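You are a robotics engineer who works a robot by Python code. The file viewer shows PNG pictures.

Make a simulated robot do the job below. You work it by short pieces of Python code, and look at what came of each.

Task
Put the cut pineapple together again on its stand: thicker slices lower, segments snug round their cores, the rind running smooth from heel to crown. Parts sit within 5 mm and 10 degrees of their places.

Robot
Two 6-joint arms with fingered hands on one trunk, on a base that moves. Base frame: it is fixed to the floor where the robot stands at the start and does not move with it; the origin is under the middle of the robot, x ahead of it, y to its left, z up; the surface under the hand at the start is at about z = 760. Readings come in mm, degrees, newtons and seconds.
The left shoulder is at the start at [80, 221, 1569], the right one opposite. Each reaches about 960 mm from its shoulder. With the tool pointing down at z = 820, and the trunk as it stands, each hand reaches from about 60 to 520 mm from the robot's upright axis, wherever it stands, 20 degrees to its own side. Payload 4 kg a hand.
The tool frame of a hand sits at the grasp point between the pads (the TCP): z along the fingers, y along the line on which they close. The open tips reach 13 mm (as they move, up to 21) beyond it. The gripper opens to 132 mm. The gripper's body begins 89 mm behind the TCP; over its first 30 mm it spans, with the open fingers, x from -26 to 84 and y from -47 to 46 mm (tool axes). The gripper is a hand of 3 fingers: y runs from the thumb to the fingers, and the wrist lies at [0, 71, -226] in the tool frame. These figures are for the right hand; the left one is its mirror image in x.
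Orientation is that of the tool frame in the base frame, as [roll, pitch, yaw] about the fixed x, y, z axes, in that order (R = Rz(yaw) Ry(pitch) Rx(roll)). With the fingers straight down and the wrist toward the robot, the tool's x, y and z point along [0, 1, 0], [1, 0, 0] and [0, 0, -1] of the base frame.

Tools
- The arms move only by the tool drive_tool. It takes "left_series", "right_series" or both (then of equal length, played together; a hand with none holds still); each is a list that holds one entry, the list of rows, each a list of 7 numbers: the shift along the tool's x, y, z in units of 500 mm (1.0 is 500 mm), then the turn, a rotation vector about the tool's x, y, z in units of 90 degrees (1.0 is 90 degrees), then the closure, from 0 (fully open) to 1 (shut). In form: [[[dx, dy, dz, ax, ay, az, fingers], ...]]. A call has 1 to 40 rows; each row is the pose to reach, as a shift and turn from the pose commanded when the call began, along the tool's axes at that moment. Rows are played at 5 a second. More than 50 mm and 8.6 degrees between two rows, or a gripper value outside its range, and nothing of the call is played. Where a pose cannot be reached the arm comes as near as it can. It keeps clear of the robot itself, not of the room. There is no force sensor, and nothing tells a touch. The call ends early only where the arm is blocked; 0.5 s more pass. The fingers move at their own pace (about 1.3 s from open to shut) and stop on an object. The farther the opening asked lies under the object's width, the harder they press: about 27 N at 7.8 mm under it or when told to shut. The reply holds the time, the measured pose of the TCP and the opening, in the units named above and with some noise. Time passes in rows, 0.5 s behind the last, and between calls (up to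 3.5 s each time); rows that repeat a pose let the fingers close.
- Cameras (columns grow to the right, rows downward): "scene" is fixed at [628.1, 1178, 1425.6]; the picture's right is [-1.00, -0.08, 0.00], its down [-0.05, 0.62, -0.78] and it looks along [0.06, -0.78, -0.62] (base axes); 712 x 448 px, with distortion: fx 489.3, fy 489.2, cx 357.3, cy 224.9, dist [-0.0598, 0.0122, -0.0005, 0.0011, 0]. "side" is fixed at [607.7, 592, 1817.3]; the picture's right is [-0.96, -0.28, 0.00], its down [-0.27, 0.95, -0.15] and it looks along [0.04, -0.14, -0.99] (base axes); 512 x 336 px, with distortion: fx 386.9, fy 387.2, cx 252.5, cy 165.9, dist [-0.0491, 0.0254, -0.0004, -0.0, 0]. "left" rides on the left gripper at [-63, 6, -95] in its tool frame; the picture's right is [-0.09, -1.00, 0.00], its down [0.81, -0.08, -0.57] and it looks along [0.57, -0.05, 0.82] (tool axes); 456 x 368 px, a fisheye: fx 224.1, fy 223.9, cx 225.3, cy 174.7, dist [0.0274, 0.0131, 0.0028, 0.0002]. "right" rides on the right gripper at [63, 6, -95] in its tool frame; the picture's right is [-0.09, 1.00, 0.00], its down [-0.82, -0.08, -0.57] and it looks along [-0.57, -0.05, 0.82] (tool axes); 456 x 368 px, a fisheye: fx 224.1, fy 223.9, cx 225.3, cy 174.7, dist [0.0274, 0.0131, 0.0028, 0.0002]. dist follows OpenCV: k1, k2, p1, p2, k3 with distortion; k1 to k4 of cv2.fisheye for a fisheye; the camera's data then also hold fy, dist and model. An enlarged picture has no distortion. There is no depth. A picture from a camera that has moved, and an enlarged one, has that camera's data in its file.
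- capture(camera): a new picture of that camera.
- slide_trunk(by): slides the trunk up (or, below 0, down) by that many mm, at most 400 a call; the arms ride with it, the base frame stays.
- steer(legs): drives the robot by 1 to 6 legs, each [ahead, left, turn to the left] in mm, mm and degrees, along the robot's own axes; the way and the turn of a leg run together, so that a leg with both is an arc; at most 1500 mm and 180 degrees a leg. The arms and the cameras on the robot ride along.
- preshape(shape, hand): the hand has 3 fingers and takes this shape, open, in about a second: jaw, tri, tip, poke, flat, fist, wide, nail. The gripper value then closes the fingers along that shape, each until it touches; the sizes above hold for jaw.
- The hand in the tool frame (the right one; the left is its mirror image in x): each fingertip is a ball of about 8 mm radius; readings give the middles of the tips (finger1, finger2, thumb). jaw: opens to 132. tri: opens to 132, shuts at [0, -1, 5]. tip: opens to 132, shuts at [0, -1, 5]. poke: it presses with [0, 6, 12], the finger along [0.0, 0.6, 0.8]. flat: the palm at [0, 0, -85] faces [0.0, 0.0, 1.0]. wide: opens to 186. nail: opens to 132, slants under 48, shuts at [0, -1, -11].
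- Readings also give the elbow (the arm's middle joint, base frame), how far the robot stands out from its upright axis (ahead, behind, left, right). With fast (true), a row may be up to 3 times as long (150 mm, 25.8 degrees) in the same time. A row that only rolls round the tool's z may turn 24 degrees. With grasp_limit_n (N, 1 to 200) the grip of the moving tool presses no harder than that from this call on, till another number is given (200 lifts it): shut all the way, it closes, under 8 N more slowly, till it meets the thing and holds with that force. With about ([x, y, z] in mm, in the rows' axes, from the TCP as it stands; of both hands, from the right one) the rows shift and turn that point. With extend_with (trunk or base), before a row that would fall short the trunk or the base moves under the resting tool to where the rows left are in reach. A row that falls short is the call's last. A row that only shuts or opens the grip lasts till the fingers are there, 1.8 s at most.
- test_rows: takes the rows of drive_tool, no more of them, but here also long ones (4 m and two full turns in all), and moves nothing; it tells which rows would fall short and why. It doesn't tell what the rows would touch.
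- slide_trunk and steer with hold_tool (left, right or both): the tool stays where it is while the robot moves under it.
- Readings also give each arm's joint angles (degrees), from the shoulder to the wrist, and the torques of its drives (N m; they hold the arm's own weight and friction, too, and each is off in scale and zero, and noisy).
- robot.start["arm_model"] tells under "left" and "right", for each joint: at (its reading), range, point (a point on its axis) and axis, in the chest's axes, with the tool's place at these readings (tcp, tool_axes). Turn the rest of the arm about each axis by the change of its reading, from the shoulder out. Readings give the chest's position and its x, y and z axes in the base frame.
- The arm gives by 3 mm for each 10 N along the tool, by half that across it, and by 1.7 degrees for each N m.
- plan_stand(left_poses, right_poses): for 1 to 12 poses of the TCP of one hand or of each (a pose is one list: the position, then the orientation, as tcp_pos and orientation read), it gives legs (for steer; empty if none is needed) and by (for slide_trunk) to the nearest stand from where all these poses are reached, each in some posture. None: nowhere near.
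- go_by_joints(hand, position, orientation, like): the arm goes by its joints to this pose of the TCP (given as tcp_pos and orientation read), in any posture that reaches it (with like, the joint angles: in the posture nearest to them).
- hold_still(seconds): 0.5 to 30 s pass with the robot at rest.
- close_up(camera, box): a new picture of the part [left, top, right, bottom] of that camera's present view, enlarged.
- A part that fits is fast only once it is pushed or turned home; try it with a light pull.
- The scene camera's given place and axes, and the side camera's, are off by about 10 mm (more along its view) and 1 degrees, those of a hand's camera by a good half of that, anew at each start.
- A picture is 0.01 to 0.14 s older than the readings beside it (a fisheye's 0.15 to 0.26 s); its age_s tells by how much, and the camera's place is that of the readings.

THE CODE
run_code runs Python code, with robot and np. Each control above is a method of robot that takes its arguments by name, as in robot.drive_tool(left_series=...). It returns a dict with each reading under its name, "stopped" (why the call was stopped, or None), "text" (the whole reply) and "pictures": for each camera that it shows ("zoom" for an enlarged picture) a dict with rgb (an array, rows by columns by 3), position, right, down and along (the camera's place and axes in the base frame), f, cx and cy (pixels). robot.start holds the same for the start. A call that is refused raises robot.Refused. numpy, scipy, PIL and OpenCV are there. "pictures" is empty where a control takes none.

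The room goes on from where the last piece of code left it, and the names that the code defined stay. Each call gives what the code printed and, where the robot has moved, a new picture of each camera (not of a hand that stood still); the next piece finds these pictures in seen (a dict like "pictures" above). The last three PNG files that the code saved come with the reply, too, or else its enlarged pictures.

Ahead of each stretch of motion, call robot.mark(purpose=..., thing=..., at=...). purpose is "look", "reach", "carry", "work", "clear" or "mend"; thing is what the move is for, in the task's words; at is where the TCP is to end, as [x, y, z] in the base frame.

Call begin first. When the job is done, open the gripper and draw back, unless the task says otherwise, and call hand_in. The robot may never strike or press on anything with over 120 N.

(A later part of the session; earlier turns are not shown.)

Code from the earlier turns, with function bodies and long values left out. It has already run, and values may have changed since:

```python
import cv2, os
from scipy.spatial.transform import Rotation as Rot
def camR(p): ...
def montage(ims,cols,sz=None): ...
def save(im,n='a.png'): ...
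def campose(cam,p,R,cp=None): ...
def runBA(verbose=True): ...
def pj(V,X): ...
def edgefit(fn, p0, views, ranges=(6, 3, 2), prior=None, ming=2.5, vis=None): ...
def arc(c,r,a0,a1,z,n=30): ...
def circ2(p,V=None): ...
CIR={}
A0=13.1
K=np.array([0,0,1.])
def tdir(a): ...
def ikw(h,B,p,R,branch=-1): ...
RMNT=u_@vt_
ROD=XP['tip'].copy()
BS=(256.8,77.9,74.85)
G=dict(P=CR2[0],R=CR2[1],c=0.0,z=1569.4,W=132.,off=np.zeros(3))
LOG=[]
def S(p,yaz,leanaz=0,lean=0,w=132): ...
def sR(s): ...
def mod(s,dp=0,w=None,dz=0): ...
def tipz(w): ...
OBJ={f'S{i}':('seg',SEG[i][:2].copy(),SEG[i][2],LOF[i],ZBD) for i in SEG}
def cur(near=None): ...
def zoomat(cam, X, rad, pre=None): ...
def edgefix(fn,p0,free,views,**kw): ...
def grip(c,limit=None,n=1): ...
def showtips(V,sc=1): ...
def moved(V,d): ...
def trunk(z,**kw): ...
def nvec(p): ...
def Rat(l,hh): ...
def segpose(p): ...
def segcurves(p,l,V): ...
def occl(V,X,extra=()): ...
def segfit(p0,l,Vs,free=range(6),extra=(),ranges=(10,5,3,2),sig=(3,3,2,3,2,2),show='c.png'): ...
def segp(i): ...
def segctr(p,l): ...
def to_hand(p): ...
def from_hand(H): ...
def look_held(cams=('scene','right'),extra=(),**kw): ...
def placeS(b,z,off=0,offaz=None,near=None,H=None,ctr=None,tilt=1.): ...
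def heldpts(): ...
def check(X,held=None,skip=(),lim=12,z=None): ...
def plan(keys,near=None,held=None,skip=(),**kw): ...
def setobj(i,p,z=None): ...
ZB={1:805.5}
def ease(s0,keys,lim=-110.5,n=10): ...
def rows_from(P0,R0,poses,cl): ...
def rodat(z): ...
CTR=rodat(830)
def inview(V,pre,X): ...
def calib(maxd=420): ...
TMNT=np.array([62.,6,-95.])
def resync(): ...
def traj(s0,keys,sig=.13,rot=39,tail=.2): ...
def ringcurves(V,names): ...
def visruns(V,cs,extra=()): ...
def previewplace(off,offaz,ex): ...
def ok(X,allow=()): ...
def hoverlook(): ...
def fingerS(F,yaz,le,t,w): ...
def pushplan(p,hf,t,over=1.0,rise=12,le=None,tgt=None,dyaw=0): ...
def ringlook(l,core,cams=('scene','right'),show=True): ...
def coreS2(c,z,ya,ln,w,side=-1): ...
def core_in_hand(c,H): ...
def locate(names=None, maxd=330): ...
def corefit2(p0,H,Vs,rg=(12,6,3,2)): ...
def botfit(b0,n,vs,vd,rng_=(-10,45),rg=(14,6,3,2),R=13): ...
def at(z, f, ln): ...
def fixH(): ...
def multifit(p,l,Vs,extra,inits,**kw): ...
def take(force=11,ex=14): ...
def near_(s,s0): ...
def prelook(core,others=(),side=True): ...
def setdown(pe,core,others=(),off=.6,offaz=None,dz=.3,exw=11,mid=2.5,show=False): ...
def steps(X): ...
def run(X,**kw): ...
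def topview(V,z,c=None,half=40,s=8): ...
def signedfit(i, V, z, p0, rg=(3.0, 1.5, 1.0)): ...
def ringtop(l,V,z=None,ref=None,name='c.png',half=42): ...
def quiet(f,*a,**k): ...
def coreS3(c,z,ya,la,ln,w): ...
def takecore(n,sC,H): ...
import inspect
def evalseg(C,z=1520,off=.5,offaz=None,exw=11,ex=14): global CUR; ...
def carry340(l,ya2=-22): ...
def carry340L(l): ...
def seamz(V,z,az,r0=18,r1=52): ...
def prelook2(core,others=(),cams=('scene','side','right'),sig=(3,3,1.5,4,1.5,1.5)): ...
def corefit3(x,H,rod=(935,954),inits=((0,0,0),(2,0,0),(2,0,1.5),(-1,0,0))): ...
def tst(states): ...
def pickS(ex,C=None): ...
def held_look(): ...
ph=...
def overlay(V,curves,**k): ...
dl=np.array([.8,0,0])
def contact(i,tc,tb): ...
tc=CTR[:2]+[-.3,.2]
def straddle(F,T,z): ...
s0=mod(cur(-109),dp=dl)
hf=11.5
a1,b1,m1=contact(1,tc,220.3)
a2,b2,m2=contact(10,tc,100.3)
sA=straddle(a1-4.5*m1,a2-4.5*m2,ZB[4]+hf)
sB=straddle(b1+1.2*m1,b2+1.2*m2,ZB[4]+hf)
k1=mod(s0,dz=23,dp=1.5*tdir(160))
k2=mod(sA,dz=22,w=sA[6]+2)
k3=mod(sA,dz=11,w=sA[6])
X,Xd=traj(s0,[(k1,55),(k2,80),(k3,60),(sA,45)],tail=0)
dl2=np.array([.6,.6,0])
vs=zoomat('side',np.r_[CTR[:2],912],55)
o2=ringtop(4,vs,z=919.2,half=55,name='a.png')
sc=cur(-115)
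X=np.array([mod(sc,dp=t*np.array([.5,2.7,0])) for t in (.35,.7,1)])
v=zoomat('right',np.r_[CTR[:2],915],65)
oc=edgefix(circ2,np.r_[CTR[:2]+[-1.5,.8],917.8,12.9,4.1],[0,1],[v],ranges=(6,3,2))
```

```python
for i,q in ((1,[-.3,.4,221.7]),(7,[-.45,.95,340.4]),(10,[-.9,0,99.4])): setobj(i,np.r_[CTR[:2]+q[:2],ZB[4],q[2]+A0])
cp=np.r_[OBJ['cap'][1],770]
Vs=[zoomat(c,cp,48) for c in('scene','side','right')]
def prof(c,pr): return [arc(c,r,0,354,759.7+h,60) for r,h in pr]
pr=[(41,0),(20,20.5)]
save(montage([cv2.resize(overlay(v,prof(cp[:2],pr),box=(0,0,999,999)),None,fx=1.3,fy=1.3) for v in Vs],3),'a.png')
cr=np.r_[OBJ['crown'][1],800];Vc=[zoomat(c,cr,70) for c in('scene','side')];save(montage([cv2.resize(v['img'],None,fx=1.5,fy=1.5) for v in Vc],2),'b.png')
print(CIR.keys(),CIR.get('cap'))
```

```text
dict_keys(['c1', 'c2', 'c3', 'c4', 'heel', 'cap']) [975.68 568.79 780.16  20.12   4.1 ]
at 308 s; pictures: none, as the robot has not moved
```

View /workdir/runs/start0/a.png

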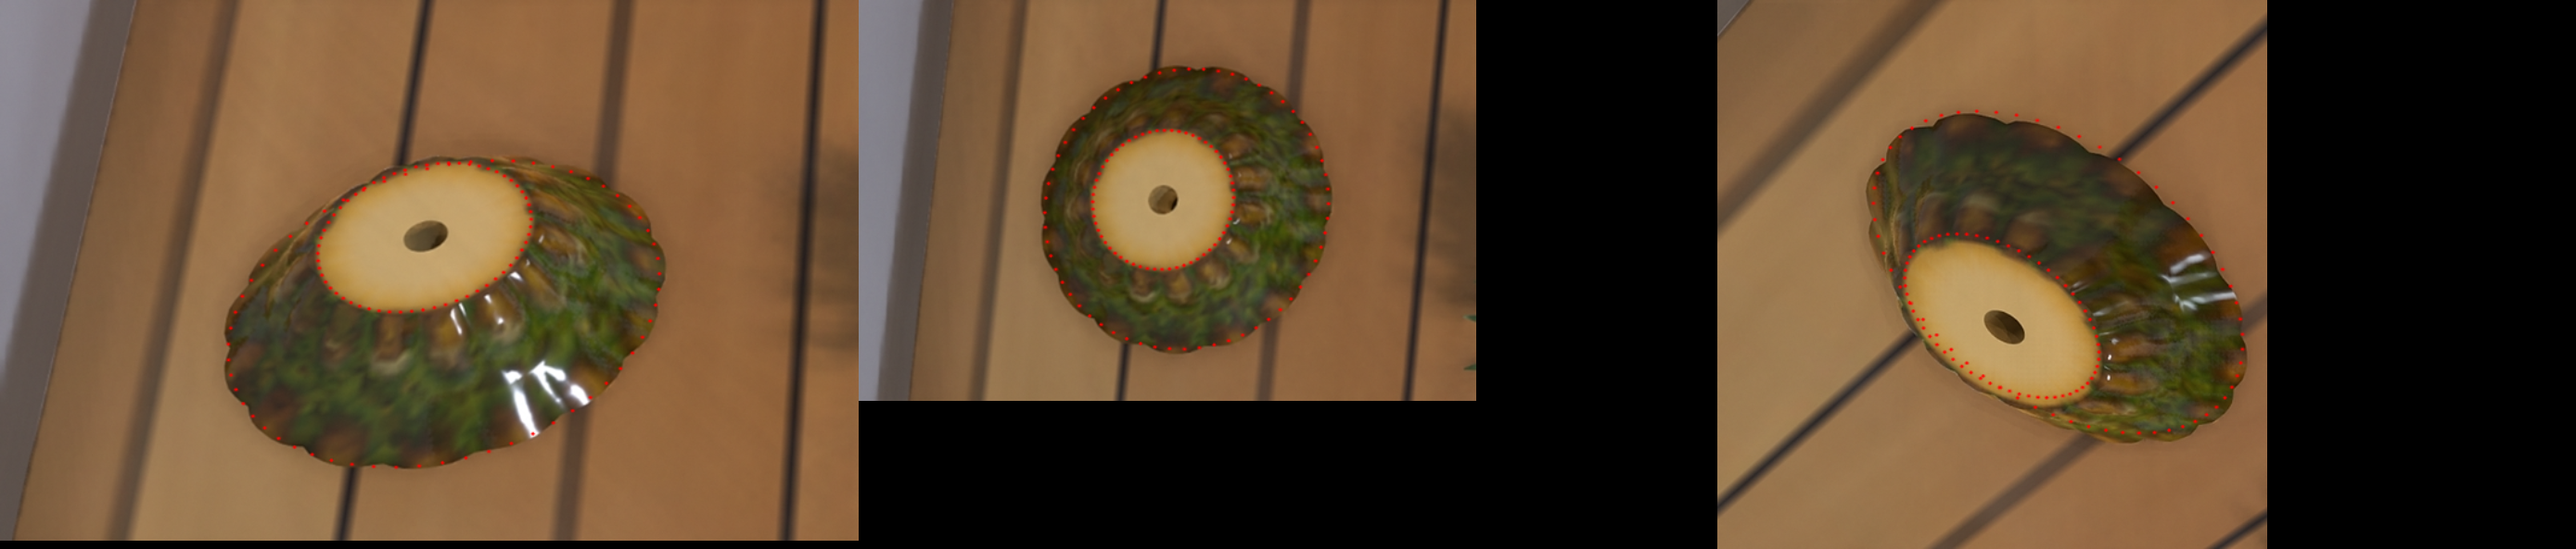

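View /workdir/runs/start0/b.png

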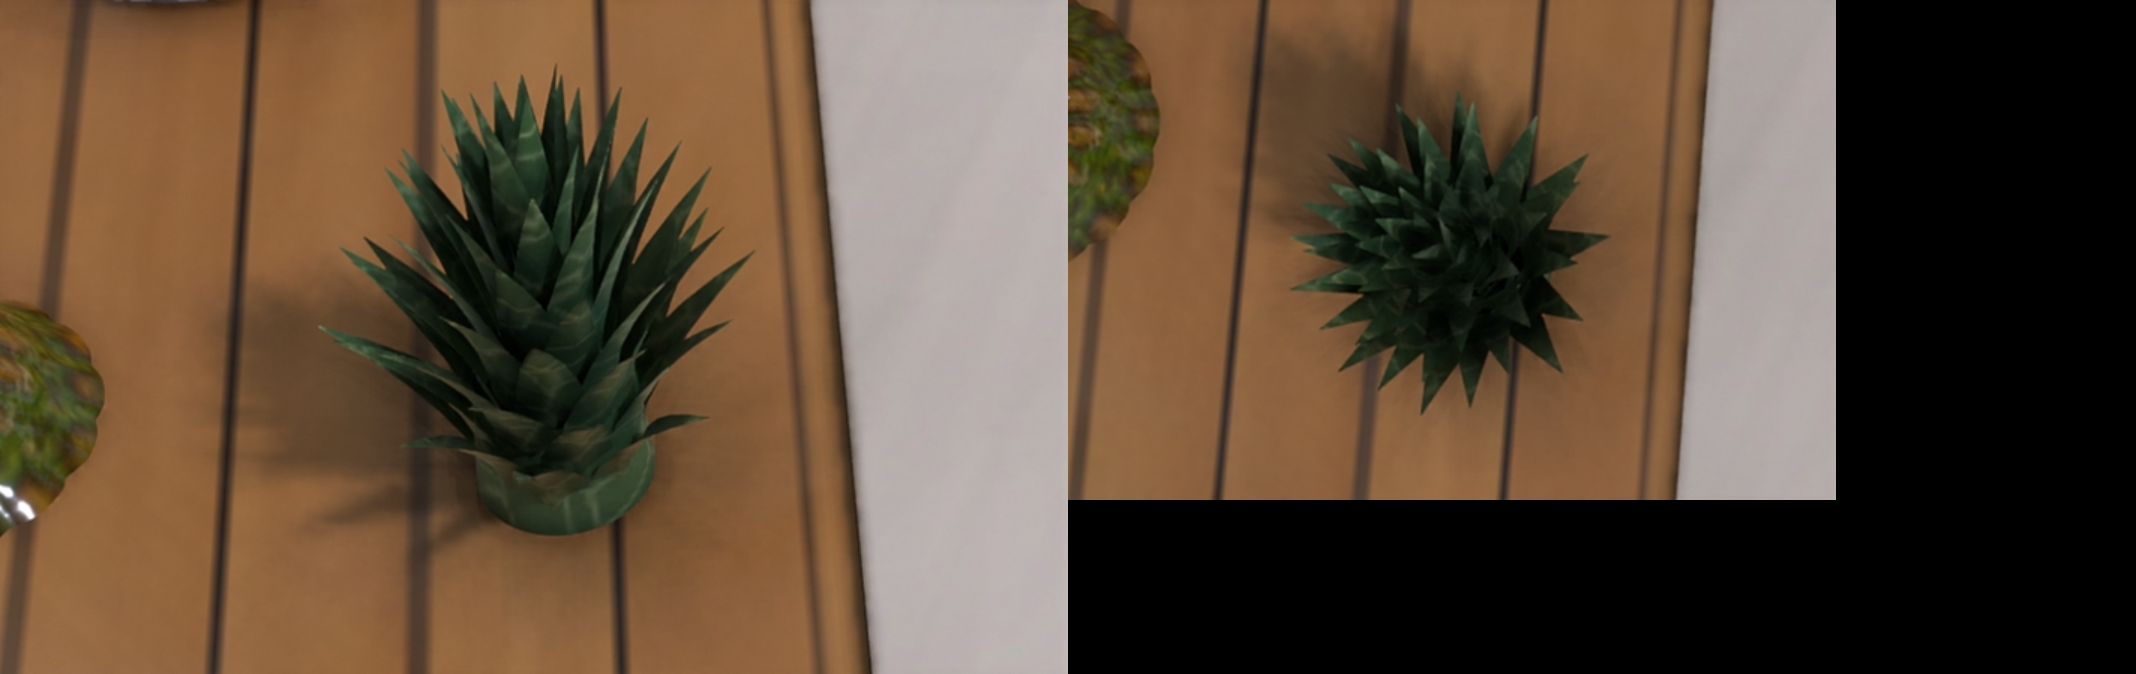

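```python
v=zoomat('scene',cp,36);ims=[]
for a in (1.02,.62):
    b_=(20.9-a*20.5)/20.5**2;im=cv2.resize(v['img'],None,fx=1.8,fy=1.8,interpolation=cv2.INTER_CUBIC);m=np.zeros(im.shape[:2],np.uint8)
    U=np.vstack([pj(v,arc(cp[:2],41-a*h-b_*h*h,0,358,759.7+h,180)) for h in np.linspace(0,20.5,12)])
    hull=cv2.convexHull(np.round(((U+.5)*1.8-.5)*16).astype(np.int32));im=np.clip(im*1.4,0,255).astype(np.uint8);cv2.polylines(im,[hull],True,(255,0,0),1,cv2.LINE_AA,4);ims.append(im[100:700,200:1100])
save(montage(ims,2),'a.png')
```

```text
at 308 s; pictures: a.png
```

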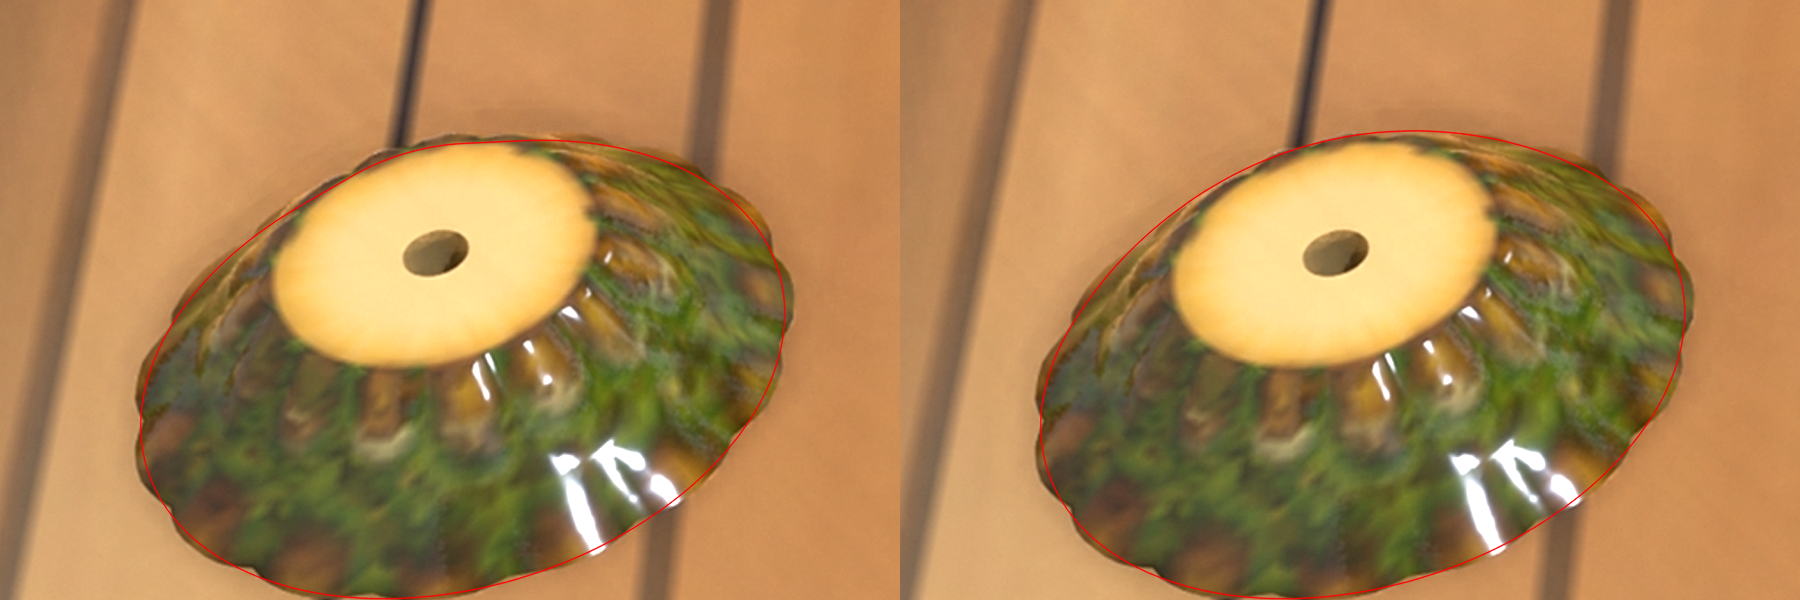

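```python
CP=CIR['cap'][:2].copy();OBJ['cap']=('rnd',CP,759.7,780.2,41,20)
def capS(c,z0,ya,w,hz=8.4,la=0,ln=0):
    s=S(np.r_[c[:2],z0+hz],ya,la,ln,w);s[:3]-=sR(s)@np.array([0,0,tipz(w)-.4]);return s
def qd(s,z):
    q,D=ikw('right',BS+(z,),s[:3],sR(s));return (None if q is None else [int(round(x)) for x in q],round(D))
for z in (1450,1420,1390,1360):
  for ya in (-170,-150,-130,-110,-90):
    print(z,ya,qd(capS(CP,759.7,ya,80),z),'|',qd(capS(ROD,969,ya,80),z),qd(capS(ROD,919.5,ya,80),z))
```

```text
1450 -170 (None, 722) | ([74, 14, 101, 6, -75, 171], 517) ([74, 12, 95, 6, -68, 170], 542)
1450 -150 (None, 722) | ([77, 16, 99, 20, -80, 150], 525) ([77, 14, 93, 21, -72, 148], 550)
1450 -130 (None, 728) | ([79, 18, 95, 31, -88, 132], 540) ([79, 16, 89, 32, -81, 128], 564)
1450 -110 (None, 741) | ([80, 21, 90, 39, -98, 115], 560) ([80, 20, 84, 38, -92, 110], 583)
1450 -90 (None, 759) | ([81, 25, 85, 42, -109, 99], 582) ([81, 24, 78, 41, -103, 93], 604)
1420 -170 ([52, 35, 37, -16, -34, -157], 704) | ([74, 16, 104, 6, -80, 172], 504) ([74, 13, 98, 6, -72, 171], 527)
1420 -150 ([54, 35, 38, 10, -34, 164], 703) | ([77, 17, 102, 20, -84, 152], 512) ([77, 15, 97, 20, -77, 149], 534)
1420 -130 ([56, 38, 32, 32, -39, 129], 710) | ([79, 20, 98, 31, -92, 134], 527) ([79, 17, 93, 31, -85, 130], 549)
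1420 -110 (None, 723) | ([80, 23, 93, 39, -101, 118], 548) ([80, 21, 88, 38, -95, 113], 569)
1420 -90 (None, 742) | ([81, 26, 88, 43, -112, 102], 570) ([81, 24, 82, 42, -106, 97], 590)
1390 -170 ([52, 32, 48, -13, -42, -160], 686) | ([74, 18, 106, 6, -85, 172], 492) ([74, 15, 102, 6, -77, 171], 512)
1390 -150 ([54, 32, 48, 9, -41, 166], 686) | ([77, 19, 104, 20, -88, 154], 500) ([77, 16, 100, 20, -81, 151], 520)
1390 -130 ([56, 34, 44, 27, -46, 135], 693) | ([79, 21, 101, 31, -95, 136], 516) ([79, 19, 96, 31, -89, 133], 535)
1390 -110 ([58, 39, 35, 39, -55, 109], 706) | ([80, 24, 96, 40, -105, 120], 537) ([80, 22, 91, 39, -99, 116], 555)
1390 -90 (None, 725) | ([81, 28, 90, 45, -115, 105], 560) ([81, 25, 86, 43, -110, 100], 578)
1360 -170 ([52, 31, 56, -12, -48, -162], 670) | ([74, 20, 108, 6, -89, 173], 482) ([74, 17, 105, 6, -82, 172], 500)
1360 -150 ([54, 30, 56, 8, -47, 167], 669) | ([77, 21, 107, 20, -93, 155], 490) ([77, 18, 103, 20, -86, 153], 508)
1360 -130 ([56, 32, 53, 25, -52, 139], 676) | ([79, 24, 103, 32, -99, 139], 506) ([79, 20, 99, 31, -93, 135], 523)
1360 -110 ([58, 36, 46, 36, -61, 115], 690) | ([80, 27, 98, 41, -108, 123], 527) ([80, 23, 94, 39, -102, 119], 544)
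1360 -90 ([59, 43, 33, 41, -70, 93], 709) | ([81, 30, 93, 46, -118, 108], 551) ([81, 27, 89, 44, -113, 103], 566)
at 308 s; pictures: none, as the robot has not moved
```

```python
YC=-135;ZT2=1400
sG=capS(CP,759.7,YC,100);print(sG);check([sG,mod(sG,w=74)],skip=('cap',),z=ZT2)
s0=cur(-115);sH=mod(sG,dz=38+G['z']-ZT2,w=106)
k1=mod(s0,dz=6,w=97);k2=mod(s0,dz=34,dp=14*tdir(150),w=102);k3=mod(s0,dz=42,dp=14*tdir(150)+75*tdir(70),w=104);k3[3]-=6
X=plan([(k1,40),(k2,90),(k3,160),(sH,180)],near=-115)
check([mod(sH,dz=-t) for t in (G['z']-ZT2,)],z=ZT2)
robot.mark(purpose='reach',thing='cap of the pineapple',at=sG[:3].tolist())
if ok(X,allow=('S1','S10')): r=run(X);r=trunk(ZT2)
```

```text
[ 975.68  568.79  772.6  -135.      0.      0.    100.  ]
 near: {'table': (0.0, 'f1tip', 0.0)}
 q [ 56.  34.  42.  24. -42. 141. 696.] [ 56.  34.  42.  24. -42. 141. 696.] unreach 0
rows 13
 near: {'S1': (-2.3, 'f1tip', 0.0), 'S5': (3.8, 'thtip', 0.0), 'S9': (3.2, 'f1tip', 0.0), 'S10': (0.6, 'thtip', 0.0)}
 q [ 56.  12.  53.  21. -80. 108. 580.] [ 79.  32.  85.  38. -50. 145. 675.] unreach 0
 near: {}
 q [ 56.  32.  53.  21. -50. 145. 675.] [ 56.  32.  53.  21. -50. 145. 675.] unreach 0
stopped None t 310.6 cam-cmd [ 2.99 -1.19 -1.14] [-0.27  0.16  0.01] read-cmd [ 2.22 -0.59 -0.5 ] w 105.2 trunk 1521.6
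  tips [[12.0, 60.8, 4.6], [-12.2, 59.8, 5.0], [-0.6, -62.4, 4.5]] q [56.4, 32.2, 0.0, 53.2, 21.9, -50.8, 144.8]
stopped None t 312.6 cam-cmd [ 3.15 -1.51 -1.38] [-0.16  0.25  0.13] read-cmd [ 1.02 -0.09  1.7 ] w 105.2 trunk 1399.2
  tips [[12.0, 60.8, 4.6], [-12.2, 59.8, 5.0], [-0.6, -62.4, 4.5]] q [56.4, 32.2, 0.0, 53.3, 21.9, -50.8, 144.7]
resync [ 0.79 -0.04 -0.09] [-0.   -0.08  0.03] 0.26
at 313 s; pictures: scene, right, left, side
```

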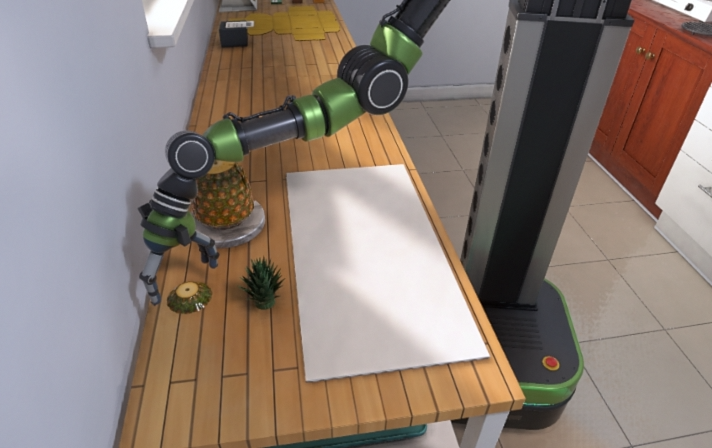

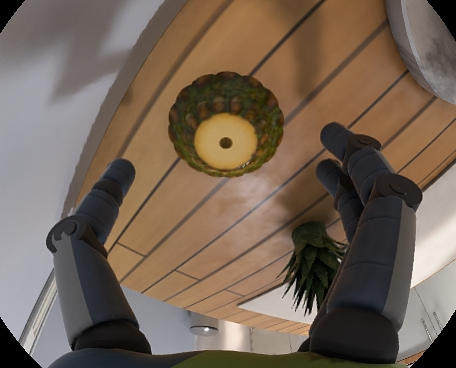

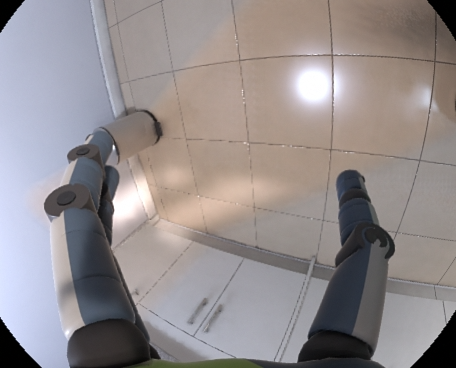

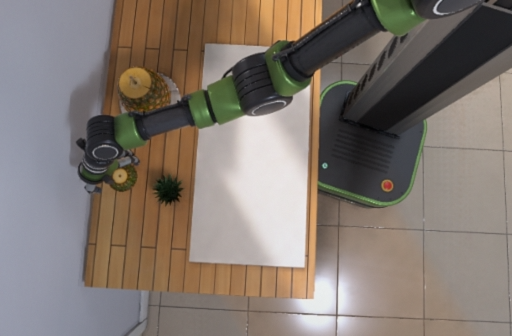

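```python
vs=zoomat('side',np.r_[CTR[:2],912],55);o2=ringtop(4,vs,z=919.2,half=55,name='a.png')
for i in (1,7,10): setobj(i,np.r_[o2[i][:2],ZB[4],o2[i][2]])
Vs=[zoomat(c,np.r_[CP,775],45) for c in('scene','side','right')]
pf=edgefix(circ2,CIR['cap'],[0,1,2,3],Vs[:2],ranges=(6,3,2));print('fixed',pf)
ph=edgefix(circ2,pf[0],[0,1,2],Vs[2:],ranges=(12,6,3,2));print('hand',ph,ph[0]-pf[0])
ph=edgefix(circ2,pf[0],[0,1],Vs[2:],ranges=(12,6,3,2));print('hand',ph,ph[0]-pf[0])
tp=[G['P']+G['R']@t for t in G['tips']];ims=[]
for X_ in (tp[2],(tp[0]+tp[1])/2):
    for c in ('scene','side'): ims.append(showtips(zoomat(c,X_,20)))
save(montage(ims,2),'b.png')
```

```text
Traceback (most recent call last):
  File "code171", line 1, in <module>
    vs=zoomat('side',np.r_[CTR[:2],912],55);o2=ringtop(4,vs,z=919.2,half=55,name='a.png')
  File "code33", line 9, in zoomat
    p=st['pictures'][cam];V=view(p,cam);y=(X-V['p'])@V['R'];xn=y[:2]/y[2];r2=xn@xn;u=xn*(1+p['dist'][0]*r2+p['dist'][1]*r2*r2)*p['f']+V['c']
                            ~~~~^^^^^^^
  File "code42", line 6, in view
    else: p,R=campose(cam,np.array(M['position'],float),camR(M))
              ~~~~~~~^^^^^^^^^^^^^^^^^^^^^^^^^^^^^^^^^^^^^^^^^^^
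  File "code6", line 31, in campose
    d=(cp or CP)[cam]
      ~~~~~~~~~~^^^^^
IndexError: only integers, slices (`:`), ellipsis (`...`), numpy.newaxis (`None`) and integer or boolean arrays are valid indices
at 313 s; pictures: none, as the robot has not moved
```

```python
CAPC=CP.copy()
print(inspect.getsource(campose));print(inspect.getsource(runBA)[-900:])
import gc
c_=[o_ for o_ in gc.get_objects() if isinstance(o_,dict) and 'scene' in o_ and 'side' in o_ and isinstance(o_['scene'],np.ndarray)]
print(len(c_));[print(x) for x in c_[:4]]
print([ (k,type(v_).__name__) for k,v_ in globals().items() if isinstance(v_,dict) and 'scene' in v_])
print([(V['cam'],V['p']) for V in G['Vs']],vs['cam'],vs['p'])
```

```text
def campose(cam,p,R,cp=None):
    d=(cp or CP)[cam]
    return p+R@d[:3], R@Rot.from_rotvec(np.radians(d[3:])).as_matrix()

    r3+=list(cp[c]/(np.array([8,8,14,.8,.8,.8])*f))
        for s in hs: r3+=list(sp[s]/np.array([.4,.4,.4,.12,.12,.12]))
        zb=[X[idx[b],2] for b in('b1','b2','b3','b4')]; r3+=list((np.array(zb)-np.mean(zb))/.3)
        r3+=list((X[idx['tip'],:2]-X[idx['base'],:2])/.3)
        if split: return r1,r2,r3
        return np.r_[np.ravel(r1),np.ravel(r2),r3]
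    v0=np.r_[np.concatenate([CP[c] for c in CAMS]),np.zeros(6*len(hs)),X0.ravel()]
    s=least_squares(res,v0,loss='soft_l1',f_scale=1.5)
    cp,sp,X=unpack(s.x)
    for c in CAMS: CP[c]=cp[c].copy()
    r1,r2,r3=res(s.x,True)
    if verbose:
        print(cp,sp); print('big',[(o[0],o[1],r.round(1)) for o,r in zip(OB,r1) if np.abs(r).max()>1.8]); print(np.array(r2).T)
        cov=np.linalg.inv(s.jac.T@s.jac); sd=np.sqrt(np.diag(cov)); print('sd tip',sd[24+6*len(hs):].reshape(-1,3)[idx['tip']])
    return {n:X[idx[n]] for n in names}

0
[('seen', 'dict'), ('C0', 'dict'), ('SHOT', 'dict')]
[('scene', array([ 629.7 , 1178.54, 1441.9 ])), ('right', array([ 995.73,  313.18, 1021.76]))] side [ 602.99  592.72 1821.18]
at 313 s; pictures: none, as the robot has not moved
```

```python
def dcal(V,p,R): return np.r_[R.T@(V['p']-p),Rot.from_matrix(R.T@V['R']).as_rotvec(degrees=True)]
CP={'left':np.zeros(6)}
for c,V,V2 in (('scene',G['Vs'][0],Vc[0]),('side',vs,Vc[1])):
    M=robot.close_up(camera=c,box=[100,100,220,180])['pictures']['zoom'];CP[c]=dcal(V,np.array(M['position'],float),camR(M));print(c,CP[c],dcal(V2,np.array(M['position'],float),camR(M)))
print([ (k,L[4]['clock']) for k,L in enumerate(LOG) if k>len(LOG)-8],Vs[2]['cam'])
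for L in LOG[-8:]:
    if abs(L[4]['clock']-307.7)<.1: CP['right']=dcal(Vs[2],L[0]+L[1]@TMNT,L[1]@RMNT);print(CP['right'])
    if abs(L[4]['clock']-301.6)<.1: print(dcal(G['Vs'][1],L[0]+L[1]@TMNT,L[1]@RMNT))
CPBAK={k:v_.copy() for k,v_ in CP.items()}
```

```text
scene [ -1.64 -12.49 -10.47   0.01   1.33  -0.2 ] [ -1.64 -12.49 -10.47   0.01   1.33  -0.2 ]
side [ 4.33  1.39 -4.14 -0.22  0.47 -0.06] [ 4.33  1.39 -4.14 -0.22  0.47 -0.06]
[(112, 300.5), (113, 301.6), (114, 304.4), (115, 306.5), (116, 307.7), (117, 310.6), (118, 312.6)] right
[ 1.45  0.39 -3.81  0.05 -0.54  0.11]
[ 1.45  0.39 -3.81  0.05 -0.54  0.11]
at 313 s; pictures: 1009_zoom.png, 1010_zoom.png
```

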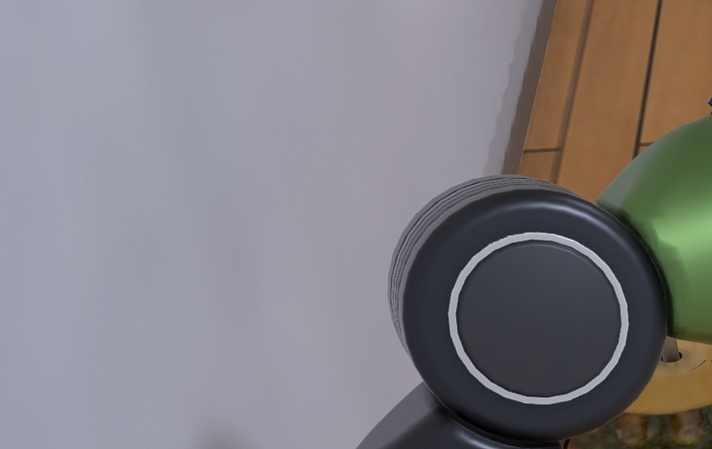

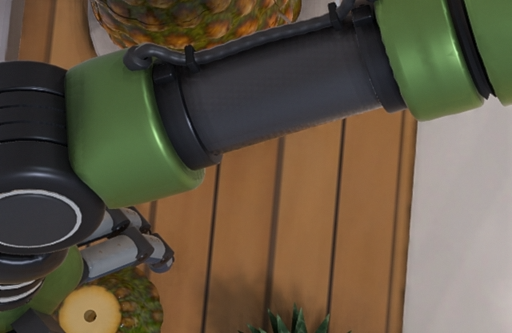

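```python
vs=zoomat('side',np.r_[CTR[:2],912],55);o2=ringtop(4,vs,z=919.2,half=55,name='a.png')
for i in (1,7,10): setobj(i,np.r_[o2[i][:2],ZB[4],o2[i][2]])
Vs=[zoomat(c,np.r_[CAPC,775],45) for c in('scene','side','right')]
pf=edgefix(circ2,CIR['cap'],[0,1,2,3],Vs[:2],ranges=(6,3,2));print('fixed',pf)
ph=edgefix(circ2,pf[0],[0,1,2],Vs[2:],ranges=(12,6,3,2));print('hand',ph,ph[0]-pf[0])
ph=edgefix(circ2,pf[0],[0,1],Vs[2:],ranges=(12,6,3,2));print('hand',ph,ph[0]-pf[0])
tps=[G['P']+G['R']@t for t in G['tips']];ims=[]
for X_ in (tps[2],(tps[0]+tps[1])/2):
    for c in ('scene','side'): ims.append(showtips(zoomat(c,X_,20)))
save(montage(ims,2),'b.png')
```

```text
S1 off [0.28 0.59] |0.6| radial -0.6 b 221.1 38 0.09
S7 off [-0.02  0.58] |0.6| radial -0.1 b 340.5 43 0.08
S10 off [-0.93 -0.44] |1.0| radial -0.1 b 99.1 33 0.05
fixed (array([975.56, 568.88, 780.28,  20.14,   4.1 ]), np.float64(0.24), 166)
hand (array([975.53, 568.53, 781.67,  20.14,   4.1 ]), np.float64(0.23), 83) [-0.04 -0.35  1.39  0.    0.  ]
hand (array([975.  , 569.03, 780.28,  20.14,   4.1 ]), np.float64(0.26), 81) [-0.57  0.14  0.    0.    0.  ]
at 313 s; pictures: a.png, b.png
```

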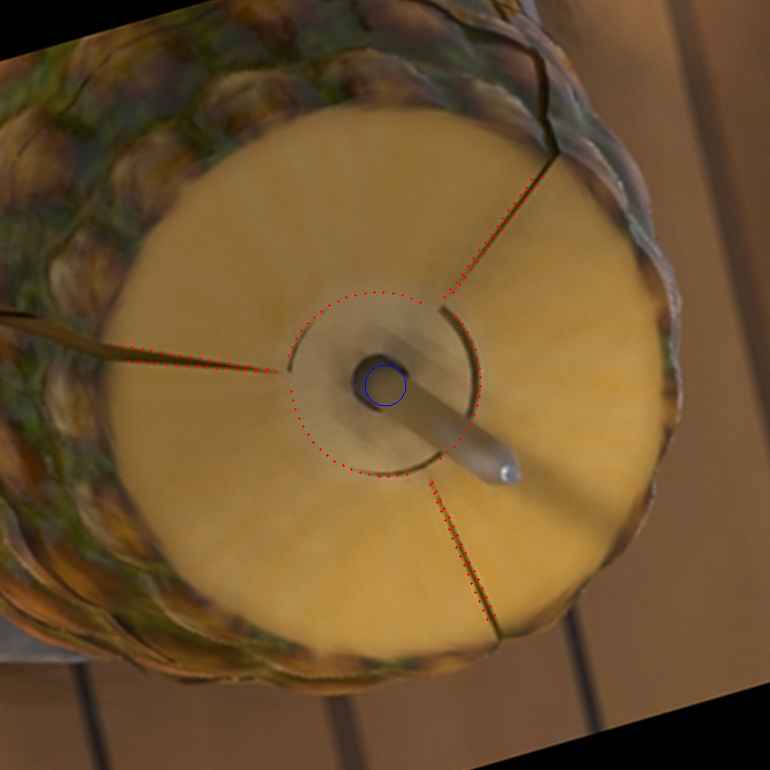

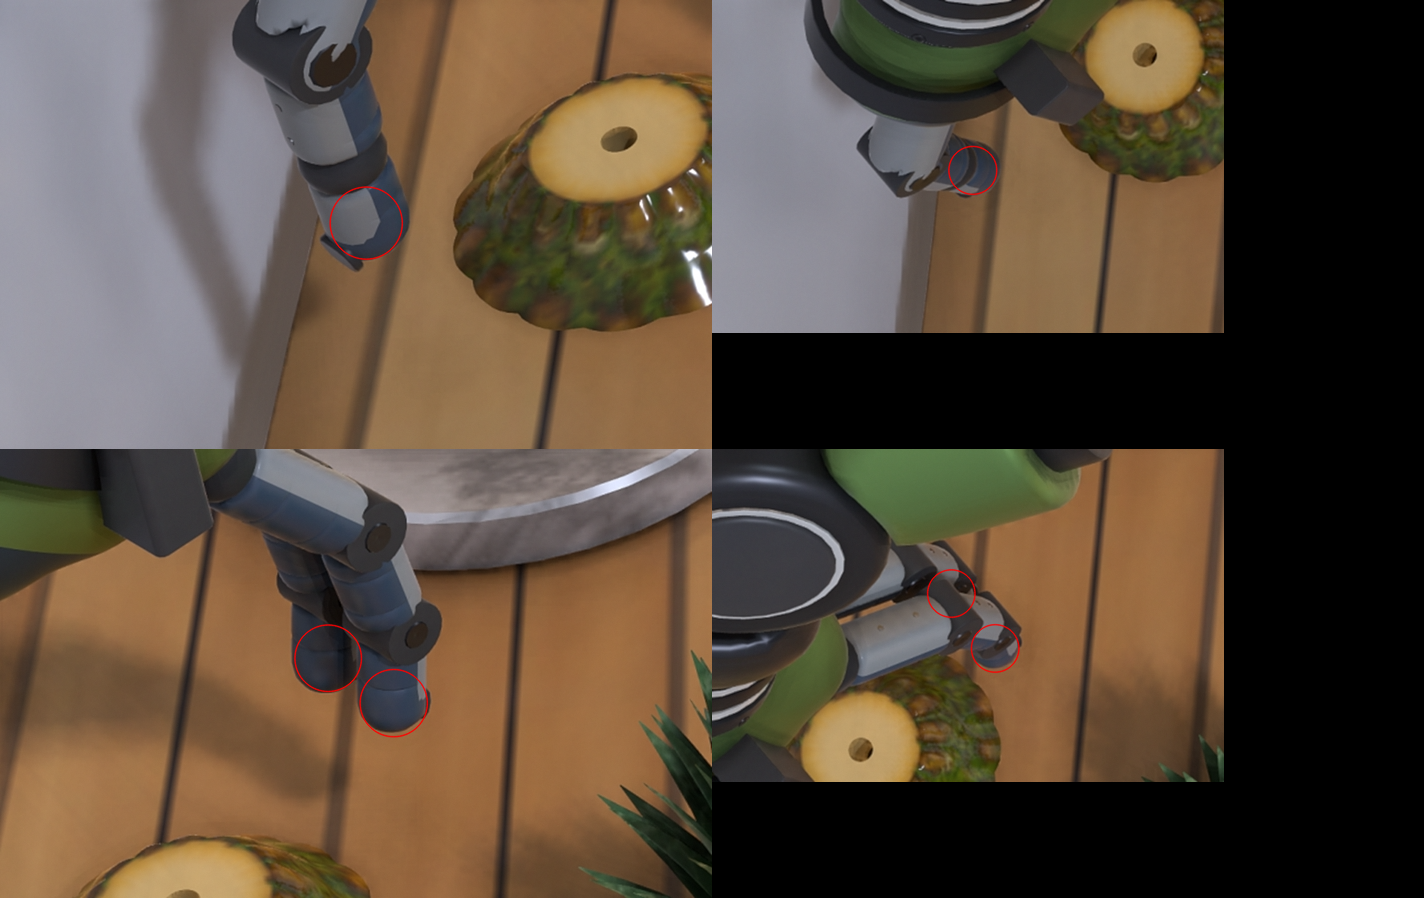

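```python
CAPC=np.array([975.3,568.9]);OBJ['cap']=('rnd',CAPC,759.7,780.2,41,20)
sG=capS(CAPC,759.7,YC,92,hz=8.7);sG[:3]+=.8*sR(sG)[:,1]
X=plan([(mod(sG,dz=10,w=98),90),(sG,40)],near=YC,tail=0)
if ok(X,allow=('table',)):
    r=run(X);r=grip(1.0,10,n=2);G['hold']=r['right_gripper_width']
    Vs=[zoomat(c,np.r_[CAPC,772],55) for c in('scene','right')]
    ph=edgefix(circ2,np.r_[CAPC,780.3,20.14,4.1],[0,1],Vs[1:],ranges=(12,6,3,2));print('hand',ph)
    save(montage([v['img'] for v in Vs],2),'a.png')
```

```text
rows 6
 near: {'table': (0.3, 'f1tip', 0.97), 'cap': (6.5, 'thtip', 0.97)}
 q [ 56.  32.  43.  21. -50. 141. 675.] [ 56.  34.  53.  24. -43. 145. 695.] unreach 0
stopped None t 314.0 cam-cmd [ 1.87 -1.48 -0.05] [-0.28  0.15  0.06] read-cmd [1.12 0.38 0.7 ] w 93.1 trunk 1399.3
  tips [[11.9, 54.4, 5.8], [-12.2, 53.7, 4.8], [0.1, -55.2, 4.0]] q [56.3, 34.5, 0.0, 43.0, 24.7, -43.5, 140.7]
stopped None t 315.3 cam-cmd [ 2.07 -1.17  0.24] [-0.2   0.08  0.09] read-cmd [1.32 0.68 0.9 ] w 67.8 trunk 1399.2
  tips [[11.8, 42.4, 4.6], [-12.0, 42.2, 4.9], [0.2, -42.0, 4.5]] q [56.3, 34.4, 0.0, 43.1, 24.8, -43.4, 140.6]
hand (array([975.35, 567.98, 780.3 ,  20.14,   4.1 ]), np.float64(0.2), 74)
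at 315 s; pictures: scene, right, side, a.png
```

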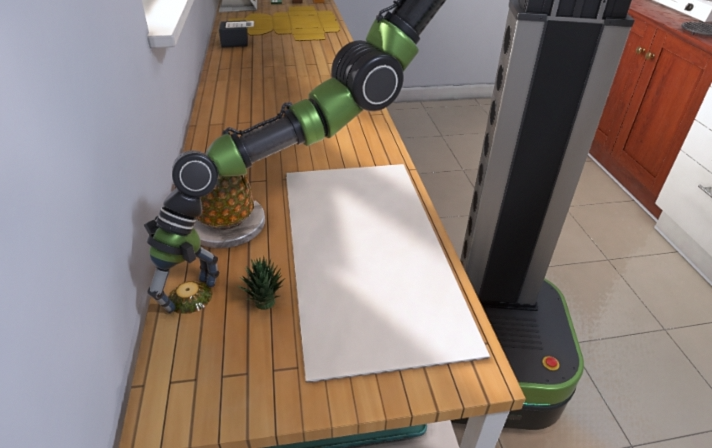

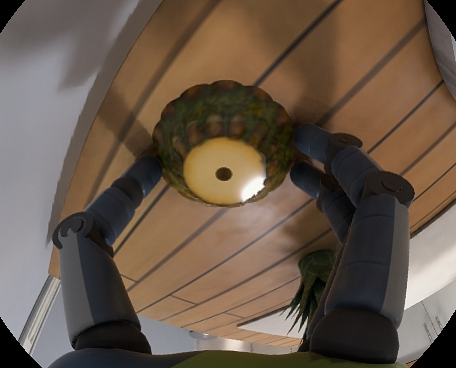

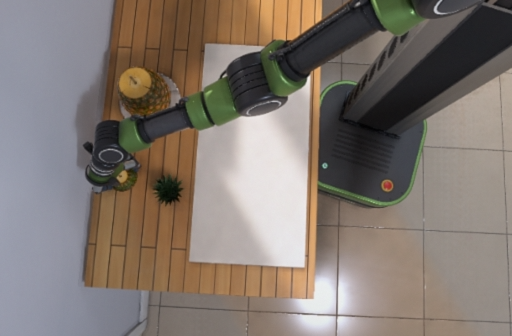

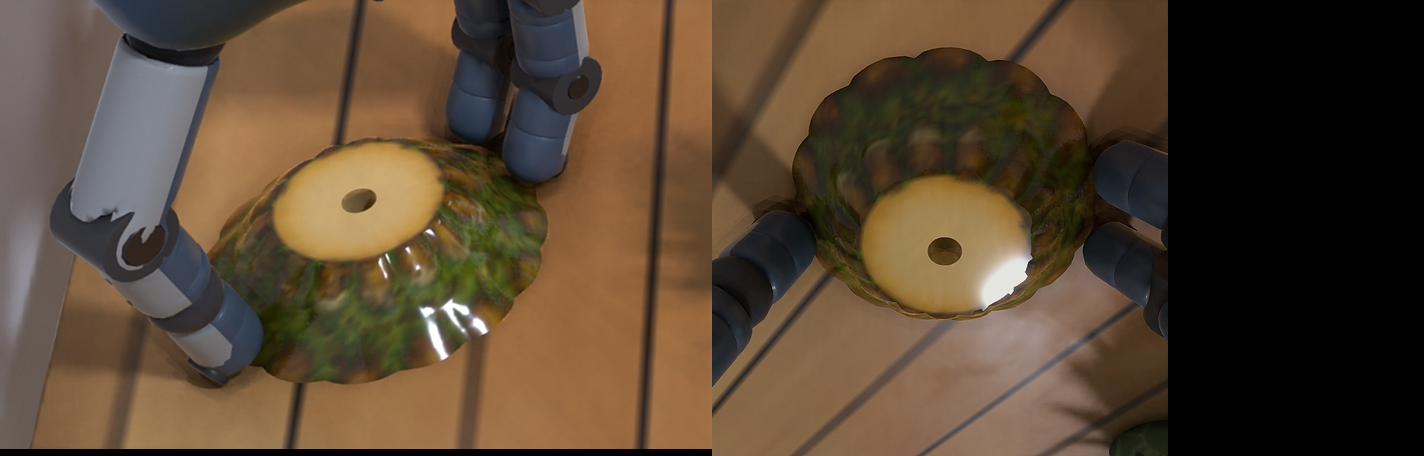

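```python
cl=G['R'].T@(np.r_[ph[0][:2],759.7]-G['P'])
s0=cur(YC);robot.mark(purpose='carry',thing='cap of the pineapple',at=[965.5,344.3,932.])
X=np.array([mod(s0,dz=t) for t in (1.5,4,7,10)]);r=run(X)
def capfit(x0,t0=(0,0),cams=('scene','side','right'),rg=(14,7,3,2),dl=np.zeros(3),show=True):
    Vs=[zoomat(c,x0-8*K,55) for c in cams];Vs=[moved(v,np.r_[dl,0,0,0]) if v['cam']=='right' else v for v in Vs]
    def cs(p):
        n=nvec(p);e1=np.cross(n,[0,1,0]);e1/=np.linalg.norm(e1);e2=np.cross(n,e1);an=np.radians(np.arange(0,360,6))[:,None]
        return [p[:3]+R_*(np.cos(an)*e1+np.sin(an)*e2)[::k_] for R_,k_ in((20.14,1),(4.1,3))]
    idx={}
    for V in Vs:
        out=[]
        for k_,c in enumerate(cs(np.r_[x0,t0])):
            i_=np.where(~occl(V,c))[0];out+=[(k_,r_) for r_ in np.split(i_,np.where(np.diff(i_)>1)[0]+1) if len(r_)>=3]
        idx[id(V)]=out
    def fn(p,V): c=cs(p);return [c[k_][r_] for k_,r_ in idx[id(V)]]
    o=edgefit(fn,np.r_[x0,t0],[V for V in Vs if idx[id(V)]],ranges=rg,ming=1.5);print('cap top',o)
    if show: save(montage([overlay(v,fn(o[0],v),box=(0,0,999,999)) for v in Vs],3),'c.png')
    return o[0],Vs
pc,Vs=capfit(G['P']+G['R']@cl+20.5*K)
```

```text
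stopped None t 316.7 cam-cmd [ 2.19 -1.2  -2.08] [-0.24  0.2   0.05] read-cmd [-0.08  1.38  0.2 ] w 49.6 trunk 1399.3
  tips [[12.2, 32.7, 5.3], [-12.5, 33.1, 4.8], [-0.2, -32.2, 3.2]] q [56.3, 33.5, 0.0, 46.3, 23.8, -45.5, 141.9]
cap top (array([973.34, 567.7 , 785.95,  -7.67,  -2.37]), np.float64(0.5983477181814135), 131)
at 317 s; pictures: scene, right, side
```

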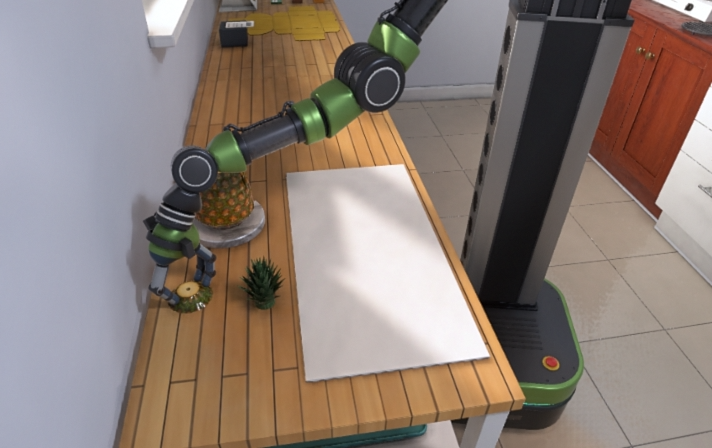

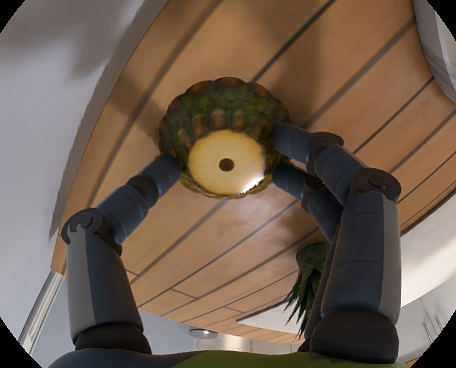

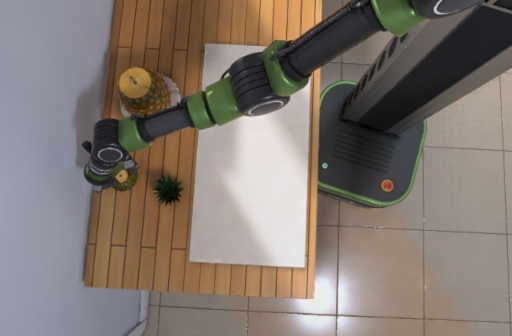

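```python
tps=[G['P']+G['R']@t for t in G['tips']];ims=[];NV=[]
for X_ in (tps[2],(tps[0]+tps[1])/2):
    for c in ('scene','side','right'):
        v=zoomat(c,X_,14);NV.append(v);u=pj(v,X_);rr=int(24*v['f']/((X_-v['p'])@v['R'][:,2]));u=np.round(u).astype(int)
        im=np.pad(showtips(v),((300,300),(300,300),(0,0)))[u[1]+300-rr:u[1]+300+rr,u[0]+300-rr:u[0]+300+rr]
        ims.append(np.clip(cv2.resize(im,(620,620),interpolation=cv2.INTER_CUBIC)*1.6,0,255).astype(np.uint8))
save(montage(ims,3),'a.png')
pc,Vs=capfit(np.r_[CAPC,780.3]);print(G['r']['right_fingertips'])
import os;fs=sorted(os.listdir('.'));print(len(fs),fs[-8:])
```

```text
cap top (array([974.27, 567.58, 780.49,   0.64,  -0.17]), np.float64(0.4480760855257752), 203)
[[12.2, 32.7, 5.3], [-12.5, 33.1, 4.8], [-0.2, -32.2, 3.2]]
16 ['a.png', 'b.png', 'c.png', 'd.png', 'e.png', 'now.json', 'pics', 'printed.txt']
at 317 s; pictures: a.png
```

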